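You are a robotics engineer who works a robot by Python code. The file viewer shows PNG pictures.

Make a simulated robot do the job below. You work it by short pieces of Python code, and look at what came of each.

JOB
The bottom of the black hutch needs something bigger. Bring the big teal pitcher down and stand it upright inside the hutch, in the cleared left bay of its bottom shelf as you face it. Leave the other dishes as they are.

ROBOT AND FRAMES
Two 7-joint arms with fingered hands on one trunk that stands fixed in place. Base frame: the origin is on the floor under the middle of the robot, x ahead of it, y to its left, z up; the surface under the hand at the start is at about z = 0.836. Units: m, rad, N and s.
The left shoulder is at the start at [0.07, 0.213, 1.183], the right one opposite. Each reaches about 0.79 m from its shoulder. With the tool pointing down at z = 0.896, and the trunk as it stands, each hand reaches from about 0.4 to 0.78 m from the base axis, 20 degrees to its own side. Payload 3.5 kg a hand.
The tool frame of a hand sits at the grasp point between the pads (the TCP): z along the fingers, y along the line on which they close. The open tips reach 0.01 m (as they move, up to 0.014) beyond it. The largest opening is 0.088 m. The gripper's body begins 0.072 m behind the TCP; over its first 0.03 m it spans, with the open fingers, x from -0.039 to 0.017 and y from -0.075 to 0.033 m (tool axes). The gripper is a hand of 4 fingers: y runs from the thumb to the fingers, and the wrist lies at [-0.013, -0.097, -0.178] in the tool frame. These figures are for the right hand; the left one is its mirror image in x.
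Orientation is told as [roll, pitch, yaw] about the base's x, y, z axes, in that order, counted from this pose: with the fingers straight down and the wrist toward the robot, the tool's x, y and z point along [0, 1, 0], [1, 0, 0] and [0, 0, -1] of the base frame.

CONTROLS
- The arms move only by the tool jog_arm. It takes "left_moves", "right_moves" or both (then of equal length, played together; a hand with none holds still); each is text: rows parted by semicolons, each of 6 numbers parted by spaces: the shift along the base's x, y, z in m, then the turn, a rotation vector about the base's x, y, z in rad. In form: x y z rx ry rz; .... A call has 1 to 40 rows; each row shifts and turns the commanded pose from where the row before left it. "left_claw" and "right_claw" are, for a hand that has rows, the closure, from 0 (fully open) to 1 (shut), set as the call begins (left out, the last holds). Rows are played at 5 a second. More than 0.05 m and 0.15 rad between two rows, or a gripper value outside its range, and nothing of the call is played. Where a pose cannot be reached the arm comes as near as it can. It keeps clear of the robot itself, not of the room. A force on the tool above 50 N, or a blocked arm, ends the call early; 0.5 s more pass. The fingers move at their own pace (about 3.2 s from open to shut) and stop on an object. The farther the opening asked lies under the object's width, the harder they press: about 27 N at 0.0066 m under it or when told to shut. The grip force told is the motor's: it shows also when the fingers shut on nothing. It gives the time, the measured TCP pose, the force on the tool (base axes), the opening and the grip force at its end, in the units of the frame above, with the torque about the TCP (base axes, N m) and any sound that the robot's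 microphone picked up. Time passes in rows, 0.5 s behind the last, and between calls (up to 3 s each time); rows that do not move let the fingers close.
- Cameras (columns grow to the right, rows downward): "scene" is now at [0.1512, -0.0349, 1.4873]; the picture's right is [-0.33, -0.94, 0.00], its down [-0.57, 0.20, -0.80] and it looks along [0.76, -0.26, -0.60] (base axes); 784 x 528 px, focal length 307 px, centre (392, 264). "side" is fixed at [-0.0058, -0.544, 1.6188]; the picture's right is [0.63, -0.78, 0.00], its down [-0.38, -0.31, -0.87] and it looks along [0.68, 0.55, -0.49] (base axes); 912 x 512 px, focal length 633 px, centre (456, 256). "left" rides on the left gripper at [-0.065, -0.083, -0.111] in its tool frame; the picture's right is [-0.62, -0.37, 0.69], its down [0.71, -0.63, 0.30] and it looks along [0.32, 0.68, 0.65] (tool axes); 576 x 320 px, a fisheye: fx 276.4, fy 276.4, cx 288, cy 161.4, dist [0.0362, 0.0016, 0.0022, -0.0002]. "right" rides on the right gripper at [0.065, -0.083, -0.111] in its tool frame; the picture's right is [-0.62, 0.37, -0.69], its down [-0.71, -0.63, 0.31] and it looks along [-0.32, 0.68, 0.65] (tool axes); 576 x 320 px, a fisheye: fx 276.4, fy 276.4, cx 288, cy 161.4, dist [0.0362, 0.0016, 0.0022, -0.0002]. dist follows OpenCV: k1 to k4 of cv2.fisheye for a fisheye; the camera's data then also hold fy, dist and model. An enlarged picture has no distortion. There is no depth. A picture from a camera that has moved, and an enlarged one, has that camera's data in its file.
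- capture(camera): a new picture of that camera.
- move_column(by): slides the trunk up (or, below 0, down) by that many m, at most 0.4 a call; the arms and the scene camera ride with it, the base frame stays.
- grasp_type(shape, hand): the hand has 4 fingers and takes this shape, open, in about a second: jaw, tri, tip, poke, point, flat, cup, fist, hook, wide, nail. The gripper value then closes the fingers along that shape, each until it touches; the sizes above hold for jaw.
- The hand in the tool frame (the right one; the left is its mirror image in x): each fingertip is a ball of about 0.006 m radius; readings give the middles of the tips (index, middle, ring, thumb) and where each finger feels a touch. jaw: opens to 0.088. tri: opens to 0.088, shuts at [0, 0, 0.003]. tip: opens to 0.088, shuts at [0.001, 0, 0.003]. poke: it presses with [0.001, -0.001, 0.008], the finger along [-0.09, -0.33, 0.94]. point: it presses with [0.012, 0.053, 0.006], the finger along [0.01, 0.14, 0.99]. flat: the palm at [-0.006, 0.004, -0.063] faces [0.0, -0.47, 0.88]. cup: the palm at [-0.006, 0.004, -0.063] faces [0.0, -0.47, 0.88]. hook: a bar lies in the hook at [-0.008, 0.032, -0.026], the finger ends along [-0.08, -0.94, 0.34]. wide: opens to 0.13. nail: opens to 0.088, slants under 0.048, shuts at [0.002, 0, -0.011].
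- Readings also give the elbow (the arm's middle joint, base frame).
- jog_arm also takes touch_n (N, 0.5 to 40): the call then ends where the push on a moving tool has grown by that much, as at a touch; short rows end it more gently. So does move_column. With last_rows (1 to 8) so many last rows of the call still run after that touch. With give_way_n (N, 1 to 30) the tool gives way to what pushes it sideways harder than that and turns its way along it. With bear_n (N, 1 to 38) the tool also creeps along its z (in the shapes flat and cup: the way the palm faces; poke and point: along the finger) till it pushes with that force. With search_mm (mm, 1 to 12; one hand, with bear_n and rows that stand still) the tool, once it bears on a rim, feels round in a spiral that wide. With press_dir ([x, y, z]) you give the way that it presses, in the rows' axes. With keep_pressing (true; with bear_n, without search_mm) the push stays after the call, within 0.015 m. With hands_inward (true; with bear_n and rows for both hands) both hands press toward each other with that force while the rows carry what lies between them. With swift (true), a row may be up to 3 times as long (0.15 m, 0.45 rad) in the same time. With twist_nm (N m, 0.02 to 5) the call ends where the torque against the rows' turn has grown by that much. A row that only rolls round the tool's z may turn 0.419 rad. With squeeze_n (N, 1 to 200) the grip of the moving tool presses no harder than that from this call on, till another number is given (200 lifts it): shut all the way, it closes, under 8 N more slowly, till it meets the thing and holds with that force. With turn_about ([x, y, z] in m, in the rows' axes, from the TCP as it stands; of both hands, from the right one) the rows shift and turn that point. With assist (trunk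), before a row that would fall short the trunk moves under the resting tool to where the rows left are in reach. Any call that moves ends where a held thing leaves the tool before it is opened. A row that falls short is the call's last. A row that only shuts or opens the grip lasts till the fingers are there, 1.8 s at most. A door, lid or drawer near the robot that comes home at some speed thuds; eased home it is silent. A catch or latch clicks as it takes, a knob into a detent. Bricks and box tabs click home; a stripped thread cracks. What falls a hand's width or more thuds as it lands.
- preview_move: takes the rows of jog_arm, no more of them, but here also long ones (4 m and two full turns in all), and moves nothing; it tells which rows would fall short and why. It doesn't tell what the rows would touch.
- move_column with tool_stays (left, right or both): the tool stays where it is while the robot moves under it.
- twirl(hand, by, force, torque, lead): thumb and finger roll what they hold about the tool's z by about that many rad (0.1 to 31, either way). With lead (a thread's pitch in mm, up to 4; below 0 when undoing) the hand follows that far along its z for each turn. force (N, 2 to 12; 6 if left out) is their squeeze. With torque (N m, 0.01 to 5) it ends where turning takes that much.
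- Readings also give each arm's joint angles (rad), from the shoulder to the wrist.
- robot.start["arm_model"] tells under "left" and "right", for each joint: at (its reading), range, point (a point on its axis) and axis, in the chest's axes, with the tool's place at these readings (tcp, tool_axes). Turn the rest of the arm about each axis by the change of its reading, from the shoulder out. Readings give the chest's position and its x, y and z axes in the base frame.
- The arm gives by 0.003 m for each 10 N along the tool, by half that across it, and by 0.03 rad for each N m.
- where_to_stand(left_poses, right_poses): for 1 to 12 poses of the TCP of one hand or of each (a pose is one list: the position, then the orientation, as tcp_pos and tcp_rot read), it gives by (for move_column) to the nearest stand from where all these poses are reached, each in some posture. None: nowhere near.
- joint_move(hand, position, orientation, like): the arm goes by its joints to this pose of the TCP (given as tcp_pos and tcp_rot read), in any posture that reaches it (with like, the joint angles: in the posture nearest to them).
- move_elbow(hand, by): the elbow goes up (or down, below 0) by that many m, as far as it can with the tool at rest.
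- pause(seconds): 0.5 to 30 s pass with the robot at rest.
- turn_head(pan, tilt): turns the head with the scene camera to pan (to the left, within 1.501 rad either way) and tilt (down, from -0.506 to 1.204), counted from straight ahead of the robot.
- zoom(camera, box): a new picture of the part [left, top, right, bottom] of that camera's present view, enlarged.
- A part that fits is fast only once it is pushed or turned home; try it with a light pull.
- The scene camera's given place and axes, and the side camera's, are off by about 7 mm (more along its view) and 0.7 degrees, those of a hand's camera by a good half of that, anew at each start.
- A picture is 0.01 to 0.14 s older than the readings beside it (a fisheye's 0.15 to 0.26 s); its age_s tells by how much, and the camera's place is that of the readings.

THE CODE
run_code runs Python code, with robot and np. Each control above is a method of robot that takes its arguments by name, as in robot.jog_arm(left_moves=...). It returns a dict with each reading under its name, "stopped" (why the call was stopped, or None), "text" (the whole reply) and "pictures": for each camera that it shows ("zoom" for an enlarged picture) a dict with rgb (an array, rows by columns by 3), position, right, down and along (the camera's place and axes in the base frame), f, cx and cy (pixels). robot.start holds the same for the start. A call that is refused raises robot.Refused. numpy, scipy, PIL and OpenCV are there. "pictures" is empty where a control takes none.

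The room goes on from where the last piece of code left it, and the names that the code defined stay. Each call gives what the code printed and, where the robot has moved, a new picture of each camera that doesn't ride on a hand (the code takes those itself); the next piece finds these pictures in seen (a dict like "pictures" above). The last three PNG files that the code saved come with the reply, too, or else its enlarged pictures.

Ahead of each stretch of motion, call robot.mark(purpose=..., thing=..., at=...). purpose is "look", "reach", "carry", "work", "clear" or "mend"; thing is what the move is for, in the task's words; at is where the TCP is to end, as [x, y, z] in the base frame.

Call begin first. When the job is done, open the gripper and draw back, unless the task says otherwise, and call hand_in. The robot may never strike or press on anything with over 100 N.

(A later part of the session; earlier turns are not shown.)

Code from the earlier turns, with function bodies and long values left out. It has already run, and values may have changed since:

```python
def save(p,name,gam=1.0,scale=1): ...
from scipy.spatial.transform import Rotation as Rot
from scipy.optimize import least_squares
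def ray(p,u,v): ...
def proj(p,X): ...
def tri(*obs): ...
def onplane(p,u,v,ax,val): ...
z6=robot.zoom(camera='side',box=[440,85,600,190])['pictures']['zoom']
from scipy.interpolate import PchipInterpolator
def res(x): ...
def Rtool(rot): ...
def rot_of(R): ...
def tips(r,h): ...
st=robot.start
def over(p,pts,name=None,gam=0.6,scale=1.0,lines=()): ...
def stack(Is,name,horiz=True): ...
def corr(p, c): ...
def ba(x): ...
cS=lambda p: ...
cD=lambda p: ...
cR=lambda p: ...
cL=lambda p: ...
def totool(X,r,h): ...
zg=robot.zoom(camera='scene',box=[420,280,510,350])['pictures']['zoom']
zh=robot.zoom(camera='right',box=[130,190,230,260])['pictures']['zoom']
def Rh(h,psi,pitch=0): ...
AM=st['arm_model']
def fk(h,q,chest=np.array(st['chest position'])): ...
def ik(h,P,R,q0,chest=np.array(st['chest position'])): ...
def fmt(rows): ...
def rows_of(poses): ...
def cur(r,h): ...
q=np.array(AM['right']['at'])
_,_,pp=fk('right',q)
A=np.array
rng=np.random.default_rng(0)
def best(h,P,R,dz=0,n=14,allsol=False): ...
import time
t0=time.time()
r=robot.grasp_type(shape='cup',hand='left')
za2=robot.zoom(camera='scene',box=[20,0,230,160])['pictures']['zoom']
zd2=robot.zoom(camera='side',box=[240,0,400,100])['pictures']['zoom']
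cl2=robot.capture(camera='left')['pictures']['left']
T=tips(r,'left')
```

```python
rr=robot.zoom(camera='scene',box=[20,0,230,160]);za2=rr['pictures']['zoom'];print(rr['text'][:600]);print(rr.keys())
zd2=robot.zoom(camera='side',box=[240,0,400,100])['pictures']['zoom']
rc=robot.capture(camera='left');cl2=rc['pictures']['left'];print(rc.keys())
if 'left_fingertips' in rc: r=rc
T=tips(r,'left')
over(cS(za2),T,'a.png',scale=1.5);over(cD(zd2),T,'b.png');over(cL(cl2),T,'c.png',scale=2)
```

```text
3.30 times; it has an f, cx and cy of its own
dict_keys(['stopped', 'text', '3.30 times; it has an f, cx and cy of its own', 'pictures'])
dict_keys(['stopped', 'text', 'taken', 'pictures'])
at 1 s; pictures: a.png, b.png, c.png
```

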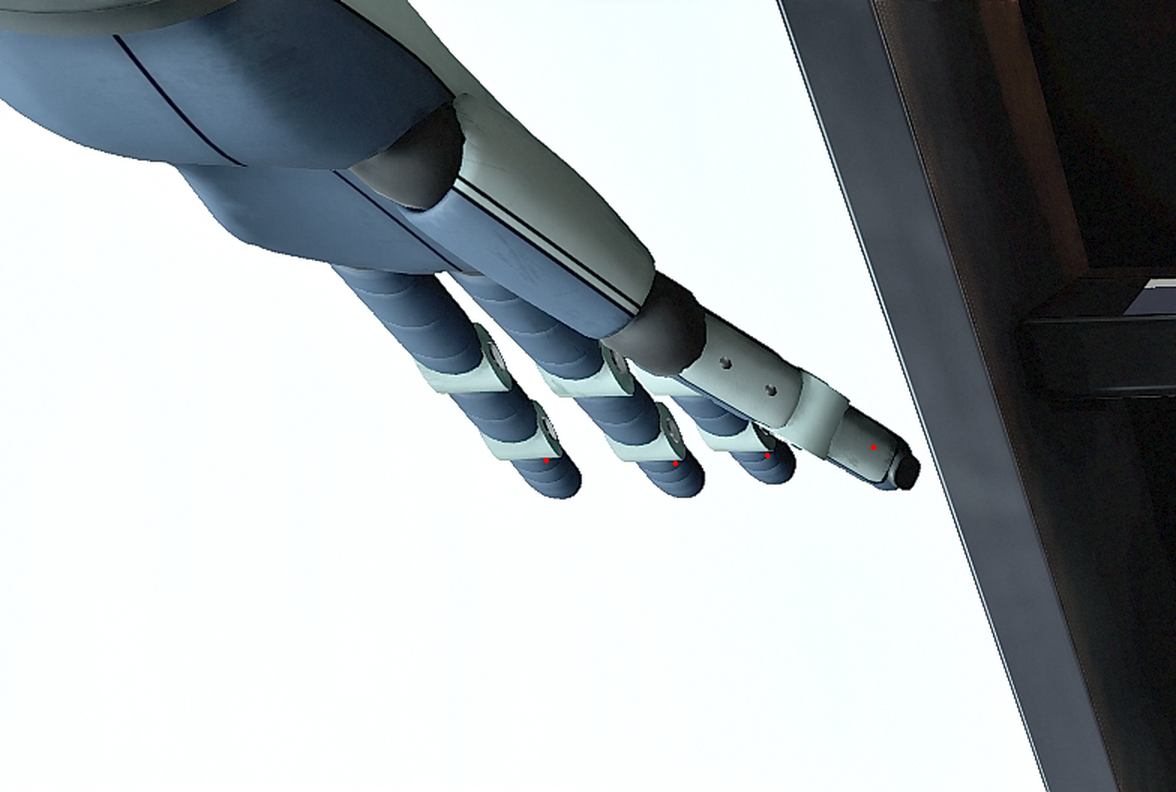

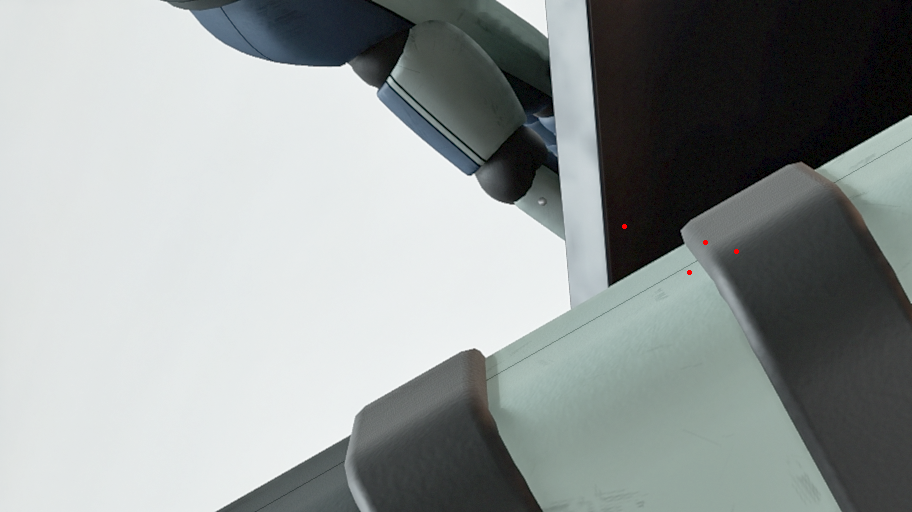

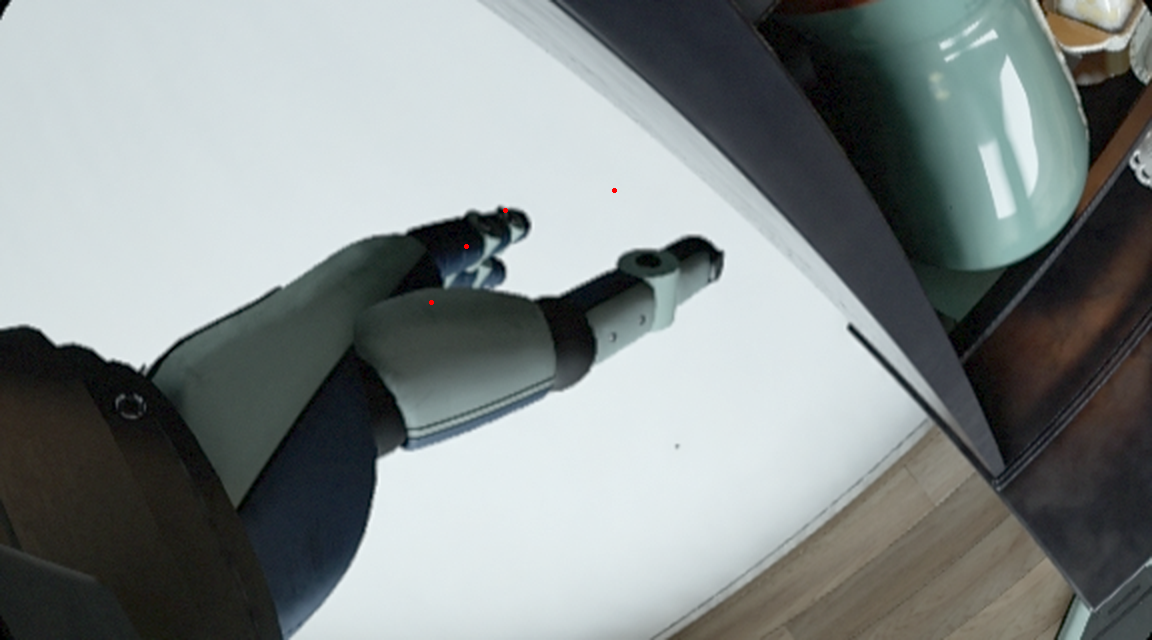

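```python
for uv in [(908,245),(880,400),(845,500),(803,610)]:
    print('handle',[onplane(cD(z6),uv[0]/1.5,uv[1]/1.5,1,y) for y in (-0.085,-0.097,-0.11)])
zk2=np.array([1.163,1.170,1.185,1.205,1.23,1.27,1.31,1.345,1.36,1.375,1.39,1.415]);rk2=np.array([.045,.056,.072,.082,.081,.0733,.0643,.0561,.0533,.0555,.0632,.077])
prof=PchipInterpolator(zk2,rk2);zz=np.linspace(zk2[0],zk2[-1],300);rz=prof(zz)
def dist_p(X,ax,dz=0):
    X=np.atleast_2d(X);r=np.hypot(X[:,0]-ax[0],X[:,1]-ax[1]);z=X[:,2]-dz
    d=np.hypot(r[:,None]-rz,z[:,None]-zz).min(1);ins=(z>zz[0])&(z<zz[-1])&(r<prof(np.clip(z,zz[0],zz[-1])))
    return np.where(ins,-d,d)
def caps(a,b,ra,rb,n=12):
    t=np.linspace(0,1,n)[:,None];return np.c_[A(a)*(1-t)+A(b)*t,ra*(1-t)+rb*t]
def pal(u,a,o): return [u,0.004+.88*a-.47*o,-0.063+.47*a+.88*o]
W=A([-0.0126,-0.1008,-0.180]);Wd=A([0,.605,.796])
def handmodel(T=((.015,.0795,-.0196),(-.008,.0905,-.0175),(-.032,.083,-.020),(.049,.030,-.026))):
    return dict(thumb=caps((.010,-.026,-.080),T[3],.012,.006),index=caps((.0085,.020,-.066),T[0],.008,.006),middle=caps((-.008,.027,-.063),T[1],.008,.006),ring=caps((-.026,.024,-.065),T[2],.008,.006),
    palm=np.r_[caps(pal(-.028,-.04,-.012),pal(-.028,.01,-.011),.012,.011),caps(pal(.006,-.04,-.012),pal(.006,.01,-.011),.012,.011)],wrist=caps(W,W+.085*Wd,.04,.034),cam=caps((.065,-.083,-.111),(.07,-.09,-.12),.022,.022,2))
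HM=handmodel()
def Rg(h,psi,roll=0,pitch=0):
    sg=1 if h=='right' else -1
    return Rot.from_euler('y',pitch,degrees=True).as_matrix()@Rot.from_euler('x',sg*roll,degrees=True).as_matrix()@Rh(h,psi)
def parts(h,P,R,HM):
    m=A([1 if h=='right' else -1,1,1]);return {k:(P+(v[:,:3]*m)@R.T,v[:,3]) for k,v in HM.items()}
def report(h,P,R,ax,HM=HM,dz=0):
    out={}
    for k,(X,r_) in parts(h,P,R,HM).items():
        d=dist_p(X,ax,dz)-r_;i=d.argmin()
        out[k]=(round(d[i]*1000,1),int(np.degrees(np.arctan2(abs(X[i,1]-ax[1]),X[i,0]-ax[0]))),round(X[i,2],3),round((np.abs(X[:,1]-ax[1])+r_).max(),3))
    return {k:tuple(float(x) for x in v) for k,v in out.items()}
ax=A([0.6405,-0.0835])
for psi,roll,dx in [(46,5,0.005),(46,5,-0.005),(48,5,0),(48,8,0)]:
    print(psi,roll,dx,report('right',A([ax[0]+dx,ax[1]-0.018,1.328]),Rg('right',psi,roll),ax))
for x in (0.42,0.435,0.45):
    print(x,robot.where_to_stand(left_poses=[[x,-0.065,1.35,*rot_of(Rg('left',47,5))],[0.64,-0.065,1.33,*rot_of(Rg('left',47,5))]],right_poses=[[x,-0.102,1.35,*rot_of(Rg('right',47,5))],[0.64,-0.102,1.33,*rot_of(Rg('right',47,5))]])['text'])
for dz in (-0.05,-0.1,-0.15):
  for h,y in (('right',-.102),('left',-.065)):
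    for x in (0.43,0.64):
        for b in best(h,A([x,y,1.35]),Rg(h,47,5),dz,n=6,allsol=True)[:1]: print(dz,h,x,round(b[0],2),b[1].round(2),b[2].round(2))
```

```text
handle [array([ 0.7953, -0.085 ,  1.344 ]), array([ 0.7746, -0.097 ,  1.3512]), array([ 0.7521, -0.11  ,  1.359 ])]
handle [array([ 0.7886, -0.085 ,  1.3131]), array([ 0.768 , -0.097 ,  1.3211]), array([ 0.7457, -0.11  ,  1.3298])]
handle [array([ 0.7773, -0.085 ,  1.2948]), array([ 0.757 , -0.097 ,  1.3032]), array([ 0.7351, -0.11  ,  1.3124])]
handle [array([ 0.7635, -0.085 ,  1.275 ]), array([ 0.7436, -0.097 ,  1.2839]), array([ 0.722 , -0.11  ,  1.2937])]
46 5 0.005 {'thumb': (0.3, 88.0, 1.37, 0.07), 'index': (15.2, 98.0, 1.332, 0.094), 'middle': (11.5, 98.0, 1.314, 0.098), 'ring': (5.3, 96.0, 1.295, 0.093), 'palm': (2.9, 110.0, 1.295, 0.091), 'wrist': (26.1, 149.0, 1.311, 0.116), 'cam': (45.0, 160.0, 1.391, 0.07)}
46 5 -0.005 {'thumb': (0.4, 91.0, 1.373, 0.07), 'index': (16.8, 101.0, 1.333, 0.094), 'middle': (13.1, 100.0, 1.314, 0.098), 'ring': (6.5, 94.0, 1.294, 0.093), 'palm': (6.9, 117.0, 1.295, 0.091), 'wrist': (34.6, 151.0, 1.311, 0.116), 'cam': (54.0, 162.0, 1.391, 0.07)}
48 5 0 {'thumb': (0.4, 92.0, 1.37, 0.073), 'index': (16.0, 96.0, 1.333, 0.093), 'middle': (12.4, 95.0, 1.314, 0.097), 'ring': (5.9, 93.0, 1.295, 0.091), 'palm': (5.0, 112.0, 1.295, 0.092), 'wrist': (30.7, 149.0, 1.311, 0.123), 'cam': (50.3, 159.0, 1.39, 0.075)}
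48 8 0 {'thumb': (3.0, 91.0, 1.367, 0.073), 'index': (15.4, 96.0, 1.329, 0.093), 'middle': (10.9, 95.0, 1.311, 0.096), 'ring': (3.4, 93.0, 1.291, 0.089), 'palm': (2.6, 112.0, 1.292, 0.092), 'wrist': (29.7, 149.0, 1.309, 0.122), 'cam': (52.0, 158.0, 1.389, 0.078)}
0.42 by: -0.1
0.435 by: -0.1
0.45 by: 0.0
-0.05 right 0.43 0.12 [2.8  0.77 1.46 2.39 1.32 0.43 1.63] [ 0.15 -0.4   1.35]
-0.05 right 0.64 0.73 [2.17 0.68 1.56 1.67 0.73 0.63 0.7 ] [ 0.27 -0.38  1.27]
-0.05 left 0.43 0.09 [2.88 0.1  1.41 2.05 1.36 0.39 1.99] [0.15 0.21 1.42]
-0.05 left 0.64 0.58 [1.95 0.18 1.92 1.37 0.87 0.95 0.57] [0.34 0.24 1.25]
-0.1 right 0.43 0.17 [-0.13  2.4  -1.86  2.23  1.14  0.3   1.49] [ 0.11 -0.39  1.32]
-0.1 right 0.64 0.66 [2.25 0.62 1.59 1.52 0.8  0.52 0.68] [ 0.27 -0.36  1.25]
-0.1 left 0.43 0.1 [2.87 0.16 1.48 1.89 1.35 0.34 1.77] [0.15 0.23 1.37]
-0.1 left 0.64 0.53 [2.18 0.13 1.73 1.2  0.91 0.72 0.72] [0.31 0.22 1.26]
-0.15 right 0.43 0.14 [2.81 0.72 1.6  2.01 1.33 0.26 1.31] [ 0.15 -0.39  1.26]
-0.15 right 0.64 0.61 [2.32 0.53 1.62 1.33 0.85 0.42 0.63] [ 0.27 -0.34  1.22]
-0.15 left 0.43 0.1 [2.86 0.16 1.54 1.7  1.35 0.29 1.57] [0.15 0.23 1.32]
-0.15 left 0.64 0.45 [2.27 0.05 1.75 0.97 0.91 0.6  0.63] [0.29 0.2  1.23]
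at 1 s; pictures: scene, side
```

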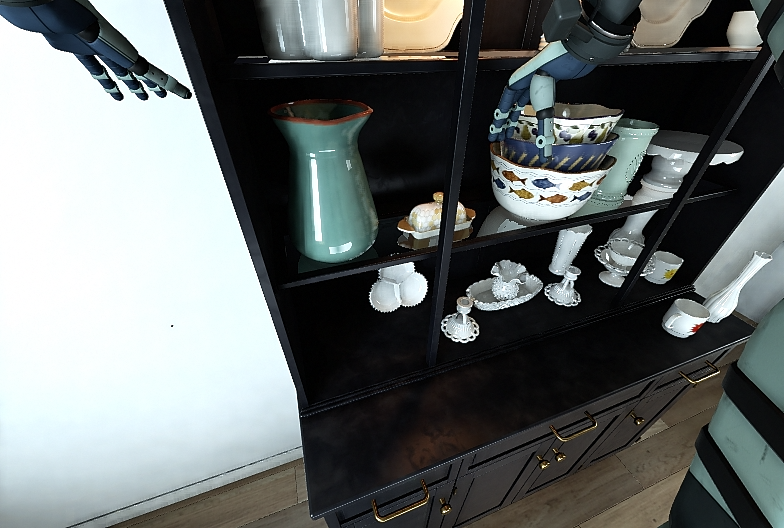

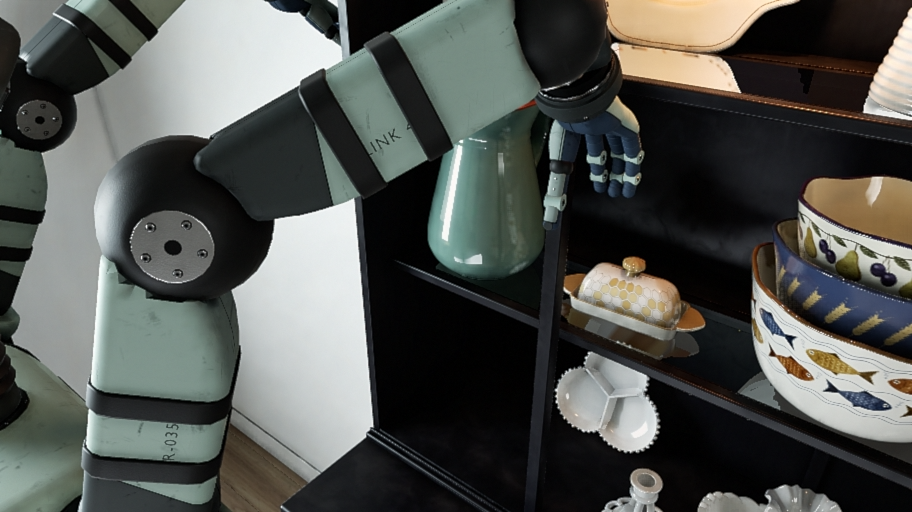

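```python
def short(t): return ' | '.join(l for l in t.split('\n') if 'fingertips' not in l).replace('; with assist the robot looks for a place from which the rows are in reach','')
for pitch in (0,-10,-18):
  for dz in (-0.08,-0.13,-0.18):
    out=[]
    for h,y in (('right',-.102),('left',-.065)):
        R=Rg(h,47,6,pitch);q0=A(r[h+'_joint angles'])
        seed=A([2.5,.7,1.5,2.1,1.1,.3,1.3]) if h=='right' else A([2.6,.2,1.5,1.8,1.1,.3,1.5])
        rg=np.array(AM[h]['range'])
        def sol(P):
            def f(q):
                p,r_,_=fk(h,q);mg=np.minimum(q-rg[:,0],rg[:,1]-q)
                return np.r_[p-P,0.3*Rot.from_matrix(r_@R.T).as_rotvec(),0.004*np.exp(-mg/0.25)]
            q=least_squares(f,seed,bounds=(rg[:,0],rg[:,1])).x;return q,np.minimum(q-rg[:,0],rg[:,1]-q).min()
        q1,_=sol(A([0.46,y,1.335-dz]));_,mg=sol(A([0.42,y,1.355-dz]))
        ps=[cur(r,h)]+[fk(h,q0+(q1-q0)*t)[:2] for t in np.linspace(0,1,9)[1:]]+[(A([0.64,y,1.335-dz]),R),(A([0.64,y,1.355-dz]),R),(A([0.44,y,1.355-dz]),R),(A([0.42,y,1.355-dz]),R),(A([0.405,y,1.355-dz]),R)]
        print(pitch,dz,h,'margin %.2f'%mg,short(robot.preview_move(**{h+'_moves':fmt(rows_of(ps))})['text']))
```

```text
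0 -0.08 right margin 0.12 right hand would fall short: row 6, 7, 8, 9, 10, 11, 12, 13 (row 6: joint 1 at its end (1 is at the shoulder); short by 0.034 m and 0.122 rad; another posture of the arm reaches the last pose)
0 -0.08 left margin 0.07 every row is in reach
0 -0.13 right margin 0.12 right hand would fall short: row 6, 7, 8, 9, 10, 11, 12, 13 (row 6: the arm would meet the robot's body; short by 0.037 m and 0.122 rad; another posture of the arm reaches the last pose)
0 -0.13 left margin 0.08 left hand would fall short: row 12, 13 (row 12: the arm would meet the robot's body; short by 0.024 m and 0.0 rad; the last pose is in reach with the trunk moved by -0.05 m)
0 -0.18 right margin 0.12 right hand would fall short: row 6, 7, 8, 9, 11, 12, 13 (row 6: the arm would meet the robot's body; short by 0.039 m and 0.14 rad; another posture of the arm reaches the last pose)
0 -0.18 left margin 0.08 left hand would fall short: row 11, 12, 13 (row 11: the arm would meet the robot's body; short by 0.02 m and 0.0 rad; another posture of the arm reaches the last pose)
-10 -0.08 right margin 0.11 right hand would fall short: row 6, 7, 8, 9, 11, 12, 13 (row 6: the arm would meet the robot's body; short by 0.031 m and 0.122 rad; another posture of the arm reaches the last pose)
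-10 -0.08 left margin 0.05 every row is in reach
-10 -0.13 right margin 0.16 right hand would fall short: row 6, 7, 8, 9, 10, 11, 12, 13 (row 6: the arm would meet the robot's body; short by 0.038 m and 0.122 rad; another posture of the arm reaches the last pose)
-10 -0.13 left margin 0.08 left hand would fall short: row 13 (row 13: the arm would meet the robot's body; short by 0.018 m and 0.0 rad; another posture of the arm reaches the last pose)
-10 -0.18 right margin 0.17 right hand would fall short: row 6, 7, 8, 9, 10, 11, 12, 13 (row 6: the arm would meet the robot's body; short by 0.04 m and 0.122 rad; another posture of the arm reaches the last pose)
-10 -0.18 left margin 0.11 left hand would fall short: row 12, 13 (row 12: the arm would meet the robot's body; short by 0.021 m and 0.0 rad; another posture of the arm reaches the last pose)
-18 -0.08 right margin 0.06 right hand would fall short: row 6, 7, 8, 9 (row 6: joint 1 at its end (1 is at the shoulder); short by 0.022 m and 0.087 rad; another posture of the arm reaches the last pose)
-18 -0.08 left margin 0.01 left hand would fall short: row 13 (row 13: joint 1, 5 at its end (1 is at the shoulder); short by 0.008 m and 0.0 rad; another posture of the arm reaches the last pose)
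-18 -0.13 right margin 0.20 right hand would fall short: row 6, 7, 8, 9, 11, 12, 13 (row 6: joint 1 at its end (1 is at the shoulder); short by 0.031 m and 0.105 rad; another posture of the arm reaches the last pose)
-18 -0.13 left margin 0.07 every row is in reach
-18 -0.18 right margin 0.23 right hand would fall short: row 6, 7, 8, 9, 10, 11, 12, 13 (row 6: the arm would meet the robot's body; short by 0.041 m and 0.14 rad; another posture of the arm reaches the last pose)
-18 -0.18 left margin 0.12 left hand would fall short: row 12, 13 (row 12: the arm would meet the robot's body; short by 0.004 m and 0.0 rad; another posture of the arm reaches the last pose)
at 1 s; pictures: scene, side
```

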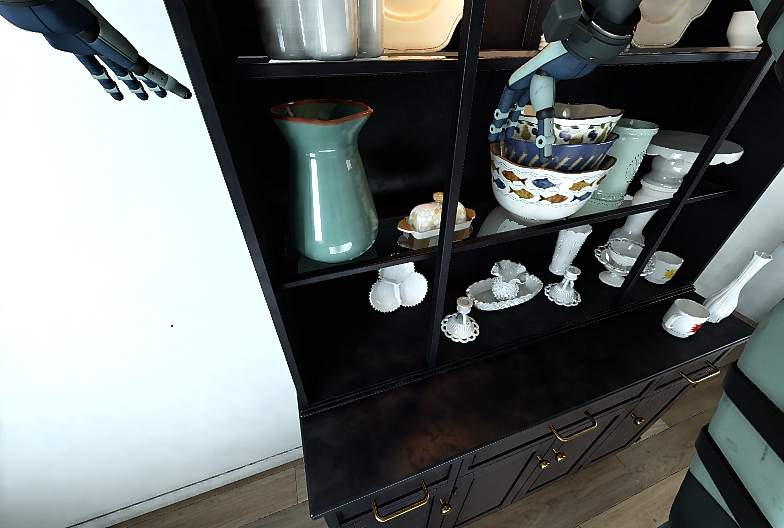

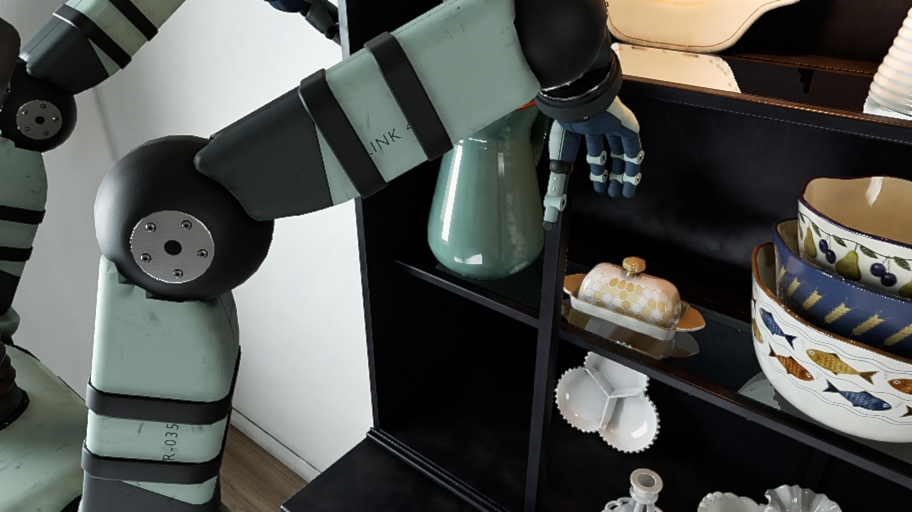

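```python
from scipy.spatial.transform import Slerp
BOX=dict(side=((.52,.036,.8),(.79,.053,2)),post=((.521,-.272,.8),(.552,-.249,2)),mid=((.567,-1.1,1.149),(.79,.04,1.165)),up=((.567,-1.1,1.46),(.79,.04,1.48)),counter=((.324,-1.15,0),(.79,.061,.836)),floor=((.507,-1.1,0),(.79,.058,.859)),bowls=((.52,-.66,1.16),(.76,-.39,1.40)),butter=((.60,-.39,1.16),(.70,-.205,1.25)))
def dbox(X,b):
    lo,hi=A(b[0]),A(b[1]);d=np.maximum(lo-X,X-hi);return np.linalg.norm(np.maximum(d,0),axis=1)+np.minimum(d.max(1),0)
HJ=handmodel(((.005,.049,.002),(-.009,.05,.003),(-.023,.05,0),(0,-.05,.001)))
def clear(h,P,R,HM=HM,pit=True,dz=0):
    b=(9,)
    for k,(X,r_) in parts(h,P,R,HM).items():
        for n,bx in BOX.items(): b=min(b,(round(float((dbox(X,bx)-r_).min()),3),k,n))
        if pit: b=min(b,(round(float((dist_p(X,ax,dz)-r_).min()),3),k,'pitcher'))
    return b
def bez(pts,t):
    pts=[A(p,float) for p in pts]
    while len(pts)>1: pts=[a*(1-t)+b*t for a,b in zip(pts[:-1],pts[1:])]
    return pts[0]
def slerp(Ra,Rb,t): return Rot.from_rotvec(Rot.from_matrix(Rb@Ra.T).as_rotvec()*t).as_matrix()@Ra
def bezR(Rs,t):
    while len(Rs)>1: Rs=[slerp(a,b,t) for a,b in zip(Rs[:-1],Rs[1:])]
    return Rs[0]
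dz=-0.10;h='right';R=Rg(h,47,6,-12);y=-.102
P0r,R0r=cur(r,h);Ps=P0r+[0,0,dz]
tail=[(A([0.64,y,1.335]),R),(A([0.64,y,1.355]),R),(A([0.44,y,1.355]),R),(A([0.42,y,1.355]),R),(A([0.405,y,1.355]),R)]
for nm,rv in dict(none=None,yaw=[0,0,1.2],yawroll=[0.6,0,.9],pitch=[0,-1.2,0],pitch2=[0.5,-1.0,0],roll=[1.4,0,0],yawneg=[0.5,0,-.9]).items():
  for zc_ in (1.22,1.32):
    Rm=slerp(R0r,R,.5) if rv is None else Rot.from_rotvec(rv).as_matrix()@R0r
    ps=[(bez([Ps,[0.40,-0.30,(1.287+zc_)/2],[0.42,-0.17,zc_],[0.50,-0.125,1.335]],t),bezR([R0r,Rm,R],t)) for t in np.linspace(0,1,13)]
    print(nm,zc_,min(clear(h,*p,HJ) for p in ps),short(robot.preview_move(right_moves=fmt(rows_of(ps+tail)))['text']))
```

```text
none 1.22 (0.028, 'index', 'post') right hand would fall short: row 3, 4, 5, 6, 7, 8, 9, 10, 11, 12, 13, 14, 15, 16, 17 (row 3: joint 1, 5 at its end (1 is at the shoulder); short by 0.014 m and 0.105 rad; another posture of the arm reaches the last pose)
none 1.32 (0.028, 'index', 'post') right hand would fall short: row 2, 3, 4, 5, 6, 7, 8, 9, 10, 11, 12, 13, 14, 15, 16, 17 (row 2: joint 1, 5 at its end (1 is at the shoulder); short by 0.008 m and 0.07 rad; another posture of the arm reaches the last pose)
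yaw 1.22 (0.023, 'index', 'post') right hand would fall short: row 3, 4, 5, 6, 7, 8, 9, 10, 11, 12, 13, 14, 15, 16, 17 (row 3: joint 1, 5 at its end (1 is at the shoulder); short by 0.02 m and 0.14 rad; another posture of the arm reaches the last pose)
yaw 1.32 (0.023, 'index', 'post') right hand would fall short: row 3, 4, 5, 6, 7, 8, 9, 10, 11, 12, 13, 15, 16, 17 (row 3: joint 1, 5 at its end (1 is at the shoulder); short by 0.018 m and 0.122 rad; another posture of the arm reaches the last pose)
yawroll 1.22 (0.024, 'index', 'post') right hand would fall short: row 2, 3, 4, 5, 6, 7, 8, 9, 10, 11, 12, 13, 14, 15, 16, 17 (row 2: joint 1, 5 at its end (1 is at the shoulder); short by 0.006 m and 0.035 rad; another posture of the arm reaches the last pose)
yawroll 1.32 (0.024, 'index', 'post') right hand would fall short: row 3, 4, 5, 6, 7, 8, 9, 10, 11, 12, 13, 14, 15, 16, 17 (row 3: joint 1, 5 at its end (1 is at the shoulder); short by 0.018 m and 0.14 rad; another posture of the arm reaches the last pose)
pitch 1.22 (0.028, 'index', 'post') right hand would fall short: row 2, 3, 4, 5, 6, 7, 8, 9, 10, 11, 12, 13, 14, 15, 16, 17 (row 2: the arm would meet the robot's body; short by 0.006 m and 0.052 rad; another posture of the arm reaches the last pose)
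pitch 1.32 (0.028, 'index', 'post') right hand would fall short: row 3, 4, 5, 6, 7, 8, 9, 10, 11, 12, 13, 14, 15, 16, 17 (row 3: the arm would meet the robot's body; short by 0.018 m and 0.192 rad; another posture of the arm reaches the last pose)
pitch2 1.22 (0.028, 'index', 'post') right hand would fall short: row 3, 4, 5, 6, 7, 8, 9, 10, 11, 12, 13, 14, 15, 16, 17 (row 3: joint 1, 5 at its end (1 is at the shoulder); short by 0.005 m and 0.035 rad; another posture of the arm reaches the last pose)
pitch2 1.32 (0.028, 'index', 'post') right hand would fall short: row 3, 4, 5, 6, 7, 8, 9, 10, 11, 12, 13, 14, 15, 16, 17 (row 3: joint 1, 5 at its end (1 is at the shoulder); short by 0.018 m and 0.175 rad; another posture of the arm reaches the last pose)
roll 1.22 (0.028, 'index', 'post') right hand would fall short: row 2, 3, 4, 5, 6, 7, 8, 9, 10, 11, 12, 13, 14, 15, 16, 17 (row 2: joint 1, 5 at its end (1 is at the shoulder); short by 0.009 m and 0.087 rad; another posture of the arm reaches the last pose)
roll 1.32 (0.028, 'index', 'post') right hand would fall short: row 2, 3, 4, 5, 6, 7, 8, 9, 10, 11, 12, 13, 14, 15, 16, 17 (row 2: joint 1, 5 at its end (1 is at the shoulder); short by 0.01 m and 0.105 rad; another posture of the arm reaches the last pose)
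yawneg 1.22 (0.028, 'index', 'post') right hand would fall short: row 5, 6, 7, 8, 9, 10, 11, 12, 13, 14, 15, 16, 17 (row 5: the arm would meet the robot's body; short by 0.019 m and 0.157 rad; another posture of the arm reaches the last pose)
yawneg 1.32 (0.028, 'index', 'post') right hand would fall short: row 3, 4, 5, 6, 7, 8, 9, 10, 11, 12, 13, 14, 15, 16, 17 (row 3: joint 1, 5 at its end (1 is at the shoulder); short by 0.009 m and 0.07 rad; another posture of the arm reaches the last pose)
at 1 s; pictures: scene, side
```

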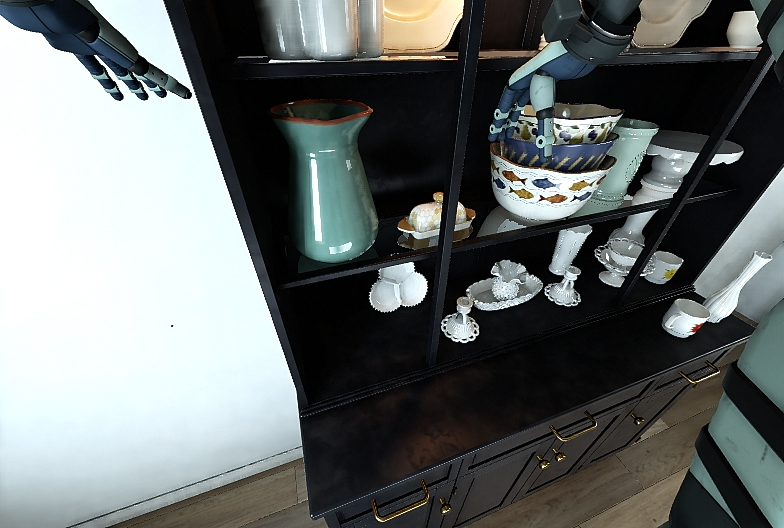

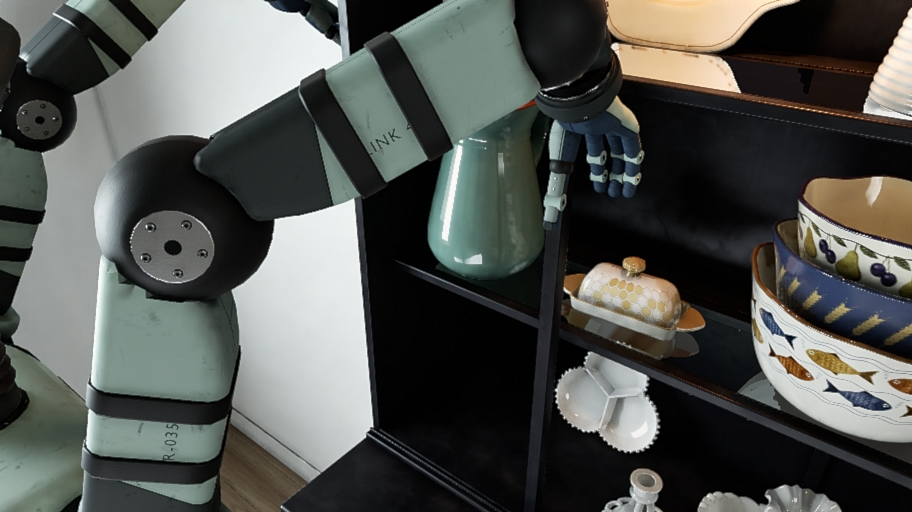

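```python
def solm(h,P,R,dz,seed=None):
    rg=np.array(AM[h]['range']);ch=A(st['chest position'])+[0,0,dz]
    if seed is None: seed=A([2.5,.7,1.5,2.1,1.1,.3,1.3]) if h=='right' else A([2.6,.2,1.5,1.8,1.1,.3,1.5])
    def f(q):
        p,r_,_=fk(h,q,ch);mg=np.minimum(q-rg[:,0],rg[:,1]-q)
        return np.r_[p-P,0.3*Rot.from_matrix(r_@R.T).as_rotvec(),0.004*np.exp(-mg/0.25)]
    s_=least_squares(f,np.clip(seed,rg[:,0]+.01,rg[:,1]-.01),bounds=(rg[:,0],rg[:,1]));q=s_.x
    return q,np.minimum(q-rg[:,0],rg[:,1]-q).min(),np.linalg.norm(s_.fun[:6])
ch=A(st['chest position'])+[0,0,dz];q0=A(r['right_joint angles'])
for P,psi in [((0.43,-0.13,1.335),47),((0.45,-0.13,1.335),50),((0.43,-0.11,1.335),60),((0.40,-0.15,1.335),70),((0.36,-0.15,1.335),85)]:
    q1,mg,e=solm('right',A(P),Rg('right',psi,6,-12),dz);print(P,psi,q1.round(2),round(mg,2),round(e,4))
    for t in np.linspace(0,1,9):
        p,R_,pp=fk('right',q0+(q1-q0)*t,ch);print('  ',p.round(3),clear('right',p,R_,HJ),pp[3].round(2))
```

```text
(0.43, -0.13, 1.335) 47 [2.7  0.92 1.53 2.41 1.25 0.66 1.42] 0.11 0.0002
   [ 0.465 -0.312  1.29 ] (0.029, 'index', 'post') [ 0.14 -0.24  1.37]
   [ 0.533 -0.252  1.257] (-0.007, 'index', 'post') [ 0.16 -0.26  1.36]
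   [ 0.576 -0.195  1.232] (-0.024, 'ring', 'butter') [ 0.17 -0.29  1.35]
   [ 0.595 -0.144  1.212] (-0.015, 'wrist', 'post') [ 0.17 -0.31  1.34]
   [ 0.589 -0.101  1.201] (-0.035, 'index', 'pitcher') [ 0.18 -0.34  1.33]
   [ 0.564 -0.074  1.206] (-0.038, 'index', 'pitcher') [ 0.18 -0.36  1.32]
   [ 0.528 -0.069  1.23 ] (-0.016, 'index', 'pitcher') [ 0.17 -0.38  1.3 ]
   [ 0.485 -0.089  1.275] (0.036, 'middle', 'pitcher') [ 0.17 -0.41  1.29]
   [ 0.43  -0.13   1.335] (0.095, 'ring', 'post') [ 0.16 -0.43  1.27]
(0.45, -0.13, 1.335) 50 [2.51 1.   1.64 2.34 1.1  0.69 1.16] 0.17 0.0001
   [ 0.465 -0.312  1.29 ] (0.029, 'index', 'post') [ 0.14 -0.24  1.37]
   [ 0.536 -0.246  1.249] (-0.013, 'palm', 'post') [ 0.16 -0.26  1.36]
   [ 0.58  -0.183  1.22 ] (-0.031, 'wrist', 'post') [ 0.18 -0.29  1.35]
   [ 0.598 -0.126  1.201] (-0.031, 'index', 'pitcher') [ 0.19 -0.32  1.33]
   [ 0.593 -0.081  1.194] (-0.05, 'index', 'pitcher') [ 0.2  -0.34  1.32]
   [ 0.57  -0.054  1.205] (-0.045, 'index', 'pitcher') [ 0.2  -0.37  1.3 ]
   [ 0.537 -0.052  1.234] (-0.028, 'index', 'pitcher') [ 0.2  -0.4   1.28]
   [ 0.499 -0.078  1.279] (0.018, 'ring', 'pitcher') [ 0.19 -0.42  1.26]
   [ 0.45  -0.13   1.335] (0.085, 'middle', 'post') [ 0.18 -0.45  1.23]
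(0.43, -0.11, 1.335) 60 [2.33 1.09 1.84 2.36 0.92 0.59 0.94] 0.15 0.0001
   [ 0.465 -0.312  1.29 ] (0.029, 'index', 'post') [ 0.14 -0.24  1.37]
   [ 0.535 -0.237  1.236] (-0.021, 'palm', 'post') [ 0.17 -0.27  1.36]
   [ 0.572 -0.161  1.2  ] (-0.033, 'wrist', 'post') [ 0.19 -0.3   1.34]
   [ 0.581 -0.093  1.183] (-0.042, 'index', 'pitcher') [ 0.21 -0.33  1.32]
   [ 0.567 -0.04   1.185] (-0.037, 'index', 'pitcher') [ 0.22 -0.35  1.3 ]
   [ 0.539 -0.012  1.207] (-0.01, 'index', 'pitcher') [ 0.22 -0.38  1.28]
   [ 0.505 -0.014  1.243] (0.02, 'index', 'pitcher') [ 0.21 -0.41  1.25]
   [ 0.47  -0.048  1.288] (0.044, 'ring', 'pitcher') [ 0.2  -0.44  1.23]
   [ 0.43  -0.11   1.335] (0.099, 'ring', 'pitcher') [ 0.18 -0.46  1.2 ]
(0.4, -0.15, 1.335) 70 [2.25 1.38 1.87 2.35 0.63 0.24 0.67] 0.16 0.0001
   [ 0.465 -0.312  1.29 ] (0.029, 'index', 'post') [ 0.14 -0.24  1.37]
   [ 0.525 -0.243  1.226] (-0.017, 'palm', 'post') [ 0.17 -0.28  1.35]
   [ 0.552 -0.169  1.189] (-0.028, 'wrist', 'post') [ 0.19 -0.32  1.33]
   [ 0.553 -0.103  1.181] (-0.024, 'index', 'pitcher') [ 0.21 -0.35  1.31]
   [ 0.534 -0.057  1.2  ] (-0.023, 'index', 'pitcher') [ 0.21 -0.39  1.28]
   [ 0.504 -0.04   1.235] (0.009, 'middle', 'pitcher') [ 0.21 -0.42  1.24]
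   [ 0.47  -0.052  1.276] (0.042, 'ring', 'pitcher') [ 0.19 -0.45  1.21]
   [ 0.435 -0.091  1.311] (0.078, 'ring', 'pitcher') [ 0.17 -0.48  1.18]
   [ 0.4   -0.15   1.335] (0.101, 'ring', 'post') [ 0.13 -0.5   1.14]
(0.36, -0.15, 1.335) 85 [ 2.24  1.49  1.84  2.31  0.41 -0.1   0.57] 0.21 0.0001
   [ 0.465 -0.312  1.29 ] (0.029, 'index', 'post') [ 0.14 -0.24  1.37]
   [ 0.517 -0.249  1.221] (-0.016, 'index', 'post') [ 0.17 -0.28  1.35]
   [ 0.536 -0.177  1.182] (-0.022, 'palm', 'post') [ 0.19 -0.32  1.33]
   [ 0.53  -0.113  1.179] (-0.015, 'wrist', 'post') [ 0.21 -0.37  1.3 ]
   [ 0.507 -0.071  1.204] (0.001, 'index', 'pitcher') [ 0.21 -0.4   1.27]
   [ 0.473 -0.058  1.245] (0.035, 'middle', 'pitcher') [ 0.2  -0.44  1.23]
   [ 0.435 -0.072  1.288] (0.077, 'ring', 'pitcher') [ 0.18 -0.47  1.19]
   [ 0.396 -0.106  1.32 ] (0.115, 'palm', 'post') [ 0.15 -0.49  1.15]
   [ 0.36  -0.15   1.335] (0.131, 'ring', 'post') [ 0.11 -0.51  1.12]
at 1 s; pictures: none, as the robot has not moved
```

```python
rg=np.array(AM['right']['range'])
def ik3(h,P,R,q0,q3,ch):
    rg=np.array(AM[h]['range'])
    def f(q):
        p,r_,_=fk(h,q,ch);return np.r_[p-P,0.3*Rot.from_matrix(r_@R.T).as_rotvec(),0.05*(q[2]-q3)]
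    s_=least_squares(f,np.clip(q0,rg[:,0]+1e-3,rg[:,1]-1e-3),bounds=(rg[:,0],rg[:,1]));return s_.x,np.linalg.norm(s_.fun[:6])
Pm0,Rm0,_=fk('right',q0,ch);Rgoal=Rg('right',50,6,-12)
q=q0.copy()
for q3 in (-0.4,0,0.4,0.8,1.2):
    q,e=ik3('right',Pm0,Rm0,q,q3,ch);print('null',q.round(2),round(e,4),fk('right',q,ch)[2][3].round(3))
cands=[]
for fr in (0.15,0.3,0.5,0.7):
  for P in [(0.42,-0.30,1.24),(0.40,-0.27,1.22),(0.42,-0.24,1.24),(0.38,-0.24,1.26),(0.38,-0.20,1.28),(0.42,-0.2,1.28)]:
    for psi in (50,75):
      Rm=slerp(Rm0,Rg('right',psi,6,-12),fr)
      qm,mg,e=solm('right',A(P),Rm,dz,seed=A([2.7,.6,.8,1.7,0.3,-.9,.5]))
      if e>0.002: continue
      pa=[fk('right',q0+(qm-q0)*t,ch) for t in np.linspace(0,1,11)]
      c=min(clear('right',p[0],p[1],HJ) for p in pa[1:])
      cands.append((c[0],fr,P,psi,qm.round(2),round(mg,2),round(min(p[0][2] for p in pa),3),round(max(p[0][0] for p in pa),3),pa[-1][2][5].round(2)))
for c in sorted(cands,key=lambda c:-c[0])[:25]: print(*c)
```

```text
null [ 2.97  0.05 -0.63  1.08 -1.09 -1.11  0.55] 0.0069 [ 0.145 -0.246  1.369]
null [ 2.97  0.1  -0.52  1.04 -0.97 -1.2   0.49] 0.0159 [ 0.146 -0.258  1.367]
null [ 2.97  0.14 -0.41  1.02 -0.79 -1.28  0.38] 0.0244 [ 0.147 -0.266  1.365]
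null [ 2.93  0.4   0.64  1.    1.47 -0.85 -1.23] 0.0043 [ 0.152 -0.312  1.351]
null [ 2.94  0.45  0.72  1.07  1.47 -0.77 -1.18] 0.0114 [ 0.148 -0.325  1.347]
-0.011 0.3 (0.42, -0.3, 1.24) 75 [ 2.93  1.07  1.18  1.59  1.46 -0.57 -0.68] 0.01 1.24 0.564 [ 0.31 -0.39  1.38]
-0.015 0.5 (0.38, -0.2, 1.28) 50 [ 2.79  1.17  1.66  2.09  1.37 -0.31  0.21] 0.09 1.222 0.551 [ 0.22 -0.3   1.36]
-0.017 0.3 (0.42, -0.3, 1.24) 50 [ 2.93  1.13  1.25  1.73  1.47 -0.42 -0.51] 0.0 1.24 0.567 [ 0.29 -0.38  1.37]
-0.018 0.15 (0.42, -0.24, 1.24) 75 [ 2.96  0.8   1.11  1.64  1.44 -0.59 -0.6 ] 0.01 1.24 0.56 [ 0.31 -0.3   1.4 ]
-0.019 0.15 (0.42, -0.2, 1.28) 50 [ 2.97  0.64  1.16  1.53  1.47 -0.6  -0.52] 0.0 1.276 0.564 [ 0.3  -0.25  1.44]
-0.019 0.5 (0.38, -0.24, 1.26) 75 [ 2.72  1.29  1.62  1.93  1.33 -0.53 -0.17] 0.14 1.217 0.551 [ 0.26 -0.37  1.35]
-0.02 0.3 (0.42, -0.24, 1.24) 50 [ 2.87  1.05  1.34  1.86  1.41 -0.39 -0.28] 0.06 1.226 0.564 [ 0.29 -0.32  1.37]
-0.02 0.3 (0.38, -0.2, 1.28) 50 [ 2.97  0.92  1.39  1.83  1.47 -0.5  -0.16] 0.0 1.253 0.553 [ 0.25 -0.28  1.41]
-0.02 0.3 (0.42, -0.2, 1.28) 50 [ 2.9   0.87  1.34  1.73  1.4  -0.45 -0.22] 0.07 1.254 0.566 [ 0.29 -0.28  1.41]
-0.02 0.3 (0.42, -0.2, 1.28) 75 [ 2.88  0.85  1.29  1.62  1.37 -0.59 -0.38] 0.08 1.259 0.564 [ 0.31 -0.29  1.42]
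-0.02 0.5 (0.38, -0.2, 1.28) 75 [ 2.72  1.18  1.64  1.93  1.29 -0.5  -0.04] 0.17 1.222 0.55 [ 0.26 -0.33  1.37]
-0.021 0.3 (0.4, -0.27, 1.22) 75 [ 2.89  1.15  1.29  1.81  1.45 -0.53 -0.5 ] 0.01 1.22 0.557 [ 0.29 -0.36  1.36]
-0.021 0.3 (0.38, -0.2, 1.28) 75 [ 2.94  0.91  1.36  1.72  1.45 -0.62 -0.32] 0.02 1.257 0.552 [ 0.27 -0.29  1.42]
-0.022 0.3 (0.42, -0.24, 1.24) 75 [ 2.86  1.02  1.29  1.74  1.38 -0.53 -0.44] 0.08 1.23 0.563 [ 0.31 -0.33  1.38]
-0.023 0.15 (0.42, -0.24, 1.24) 50 [ 2.96  0.82  1.14  1.7   1.45 -0.52 -0.52] 0.0 1.238 0.562 [ 0.3  -0.29  1.4 ]
-0.023 0.15 (0.42, -0.2, 1.28) 75 [ 2.97  0.62  1.11  1.47  1.45 -0.68 -0.6 ] 0.0 1.279 0.561 [ 0.31 -0.26  1.44]
-0.023 0.3 (0.4, -0.27, 1.22) 50 [ 2.91  1.18  1.34  1.94  1.47 -0.4  -0.33] 0.0 1.217 0.557 [ 0.27 -0.35  1.35]
-0.023 0.5 (0.4, -0.27, 1.22) 50 [ 2.62  1.44  1.69  2.14  1.34 -0.27 -0.05] 0.13 1.19 0.556 [ 0.24 -0.37  1.3 ]
-0.023 0.5 (0.4, -0.27, 1.22) 75 [ 2.61  1.41  1.6   1.94  1.29 -0.49 -0.29] 0.18 1.195 0.556 [ 0.28 -0.4   1.31]
-0.023 0.5 (0.38, -0.24, 1.26) 50 [ 2.77  1.3   1.66  2.11  1.4  -0.32  0.08] 0.07 1.215 0.551 [ 0.22 -0.34  1.34]
-0.023 0.7 (0.38, -0.2, 1.28) 50 [ 2.58  1.36  1.87  2.35  1.24 -0.07  0.56] 0.16 1.194 0.551 [ 0.21 -0.3   1.3 ]
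-0.024 0.5 (0.42, -0.3, 1.24) 75 [ 2.69  1.34  1.48  1.73  1.32 -0.54 -0.45] 0.15 1.222 0.567 [ 0.3  -0.43  1.33]
-0.024 0.5 (0.42, -0.24, 1.24) 75 [ 2.61  1.29  1.57  1.9   1.22 -0.46 -0.21] 0.24 1.202 0.561 [ 0.3  -0.37  1.33]
-0.024 0.5 (0.42, -0.2, 1.28) 50 [ 2.73  1.13  1.59  2.    1.29 -0.23  0.13] 0.17 1.221 0.565 [ 0.26 -0.3   1.36]
-0.025 0.5 (0.42, -0.3, 1.24) 50 [ 2.66  1.4   1.61  1.95  1.34 -0.29 -0.21] 0.12 1.212 0.569 [ 0.26 -0.4   1.32]
at 1 s; pictures: none, as the robot has not moved
```

```python
from scipy.optimize import minimize
def flat(HM): return np.concatenate([v[::(3 if len(v)>3 else 1)] for v in HM.values()]+[v[-1:] for v in HM.values()])
FJ=flat(HJ)
def clr_fast(h,p,R_,F,dz):
    X=p+(F[:,:3]*[1 if h=='right' else -1,1,1])@R_.T
    room=min((dbox(X,b)-F[:,3]).min() for b in list(BOX.values())+[((.555,-.17,1.16),(.78,0,1.42))])
    body=min((dbox(X,((-.2,-.2,0),(.15,.2,1.29+dz)))-F[:,3]).min(),(np.linalg.norm(X-[0.07,-.01,1.46+dz],axis=1)-0.135-F[:,3]).min())
    return room,body
def segcost(qa,qb,n=9,verbose=False):
    pa=[fk('right',qa+(qb-qa)*t,ch) for t in np.linspace(0,1,n)];Pp=A([p[0] for p in pa]);c=0
    for p in pa[1:]:
        ro,bo=clr_fast('right',p[0],p[1],FJ,dz);c+=2000*max(0,0.045-ro)**2+1000*max(0,0.02-bo)**2
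        if verbose: print('  ',p[0].round(3),round(ro,3),round(bo,3),p[2][3].round(2),p[2][5].round(2))
    c+=1000*max(0,min(Pp[0,2],Pp[-1,2])-0.035-Pp[:,2].min())**2
    return c+np.linalg.norm(np.diff(Pp,axis=0),axis=1).sum()+0.15*np.linalg.norm(qb-qa)
Ppre=A([0.47,-0.125,1.335]);q1,mg,e=solm('right',Ppre,Rg('right',48,6,-12),dz);print(q1.round(2),mg)
outs=[]
for seed in ([2.5,.3,.5,1.8,-.3,-1.4,.6],[2.8,1.0,0.3,1.8,-.5,-1.0,.8],[2.9,.6,1.3,1.7,1.2,-.8,.3],[2.9,.6,1.3,1.7,0,0,1.]):
    o=minimize(lambda q:segcost(q0,q)+segcost(q,q1),seed,method='L-BFGS-B',bounds=list(zip(rg[:,0]+.06,rg[:,1]-.06)),options=dict(maxiter=35))
    outs.append((o.fun,o.x));print(round(o.fun,3),o.x.round(2))
qm=min(outs,key=lambda t:t[0])[1]
segcost(q0,qm,11,True);print();segcost(qm,q1,11,True)
```

```text
[2.51 0.93 1.59 2.28 1.08 0.75 1.17] 0.22950183151994485
2.239 [ 2.91  2.01  0.47  2.22 -1.41 -1.95  0.69]
2.248 [ 2.91  1.81  0.38  2.17 -1.41 -1.95  1.24]
2.264 [ 2.91  1.62  0.31  2.19 -1.41 -1.95  1.51]
2.239 [ 2.91  2.    0.47  2.22 -1.41 -1.95  0.45]
   [ 0.447 -0.32   1.23 ] 0.039 0.255 [ 0.15 -0.29  1.36] [ 0.38 -0.38  1.41]
   [ 0.421 -0.312  1.185] 0.053 0.252 [ 0.15 -0.34  1.34] [ 0.39 -0.42  1.35]
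   [ 0.391 -0.299  1.154] 0.078 0.226 [ 0.14 -0.39  1.31] [ 0.39 -0.44  1.3 ]
   [ 0.356 -0.285  1.137] 0.091 0.199 [ 0.14 -0.43  1.27] [ 0.39 -0.45  1.25]
   [ 0.32  -0.276  1.127] 0.098 0.174 [ 0.13 -0.46  1.23] [ 0.38 -0.45  1.21]
   [ 0.283 -0.273  1.121] 0.111 0.148 [ 0.12 -0.49  1.18] [ 0.37 -0.44  1.19]
   [ 0.247 -0.275  1.114] 0.13 0.106 [ 0.11 -0.5   1.13] [ 0.35 -0.44  1.17]
   [ 0.214 -0.279  1.102] 0.155 0.069 [ 0.1  -0.51  1.07] [ 0.32 -0.44  1.15]
   [ 0.184 -0.281  1.084] 0.185 0.046 [ 0.08 -0.5   1.02] [ 0.29 -0.44  1.14]
   [ 0.16  -0.279  1.063] 0.222 0.033 [ 0.07 -0.49  0.97] [ 0.26 -0.45  1.12]

   [ 0.145 -0.272  1.135] 0.211 0.023 [ 0.07 -0.5   1.  ] [ 0.27 -0.43  1.16]
   [ 0.154 -0.249  1.205] 0.203 0.034 [ 0.08 -0.51  1.03] [ 0.28 -0.41  1.2 ]
   [ 0.185 -0.211  1.262] 0.195 0.063 [ 0.09 -0.51  1.07] [ 0.28 -0.38  1.22]
   [ 0.234 -0.166  1.297] 0.192 0.096 [ 0.1  -0.51  1.1 ] [ 0.29 -0.35  1.24]
   [ 0.292 -0.125  1.309] 0.182 0.092 [ 0.11 -0.5   1.13] [ 0.3  -0.32  1.26]
   [ 0.352 -0.099  1.305] 0.15 0.119 [ 0.12 -0.5   1.16] [ 0.3  -0.29  1.27]
   [ 0.405 -0.09   1.297] 0.095 0.141 [ 0.14 -0.49  1.18] [ 0.3  -0.26  1.27]
   [ 0.445 -0.096  1.294] 0.056 0.132 [ 0.15 -0.47  1.21] [ 0.3  -0.24  1.27]
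   [ 0.468 -0.111  1.306] 0.036 0.125 [ 0.17 -0.45  1.23] [ 0.29 -0.21  1.28]
   [ 0.47  -0.125  1.335] 0.037 0.116 [ 0.19 -0.43  1.24] [ 0.29 -0.19  1.28]
at 1 s; pictures: none, as the robot has not moved
```

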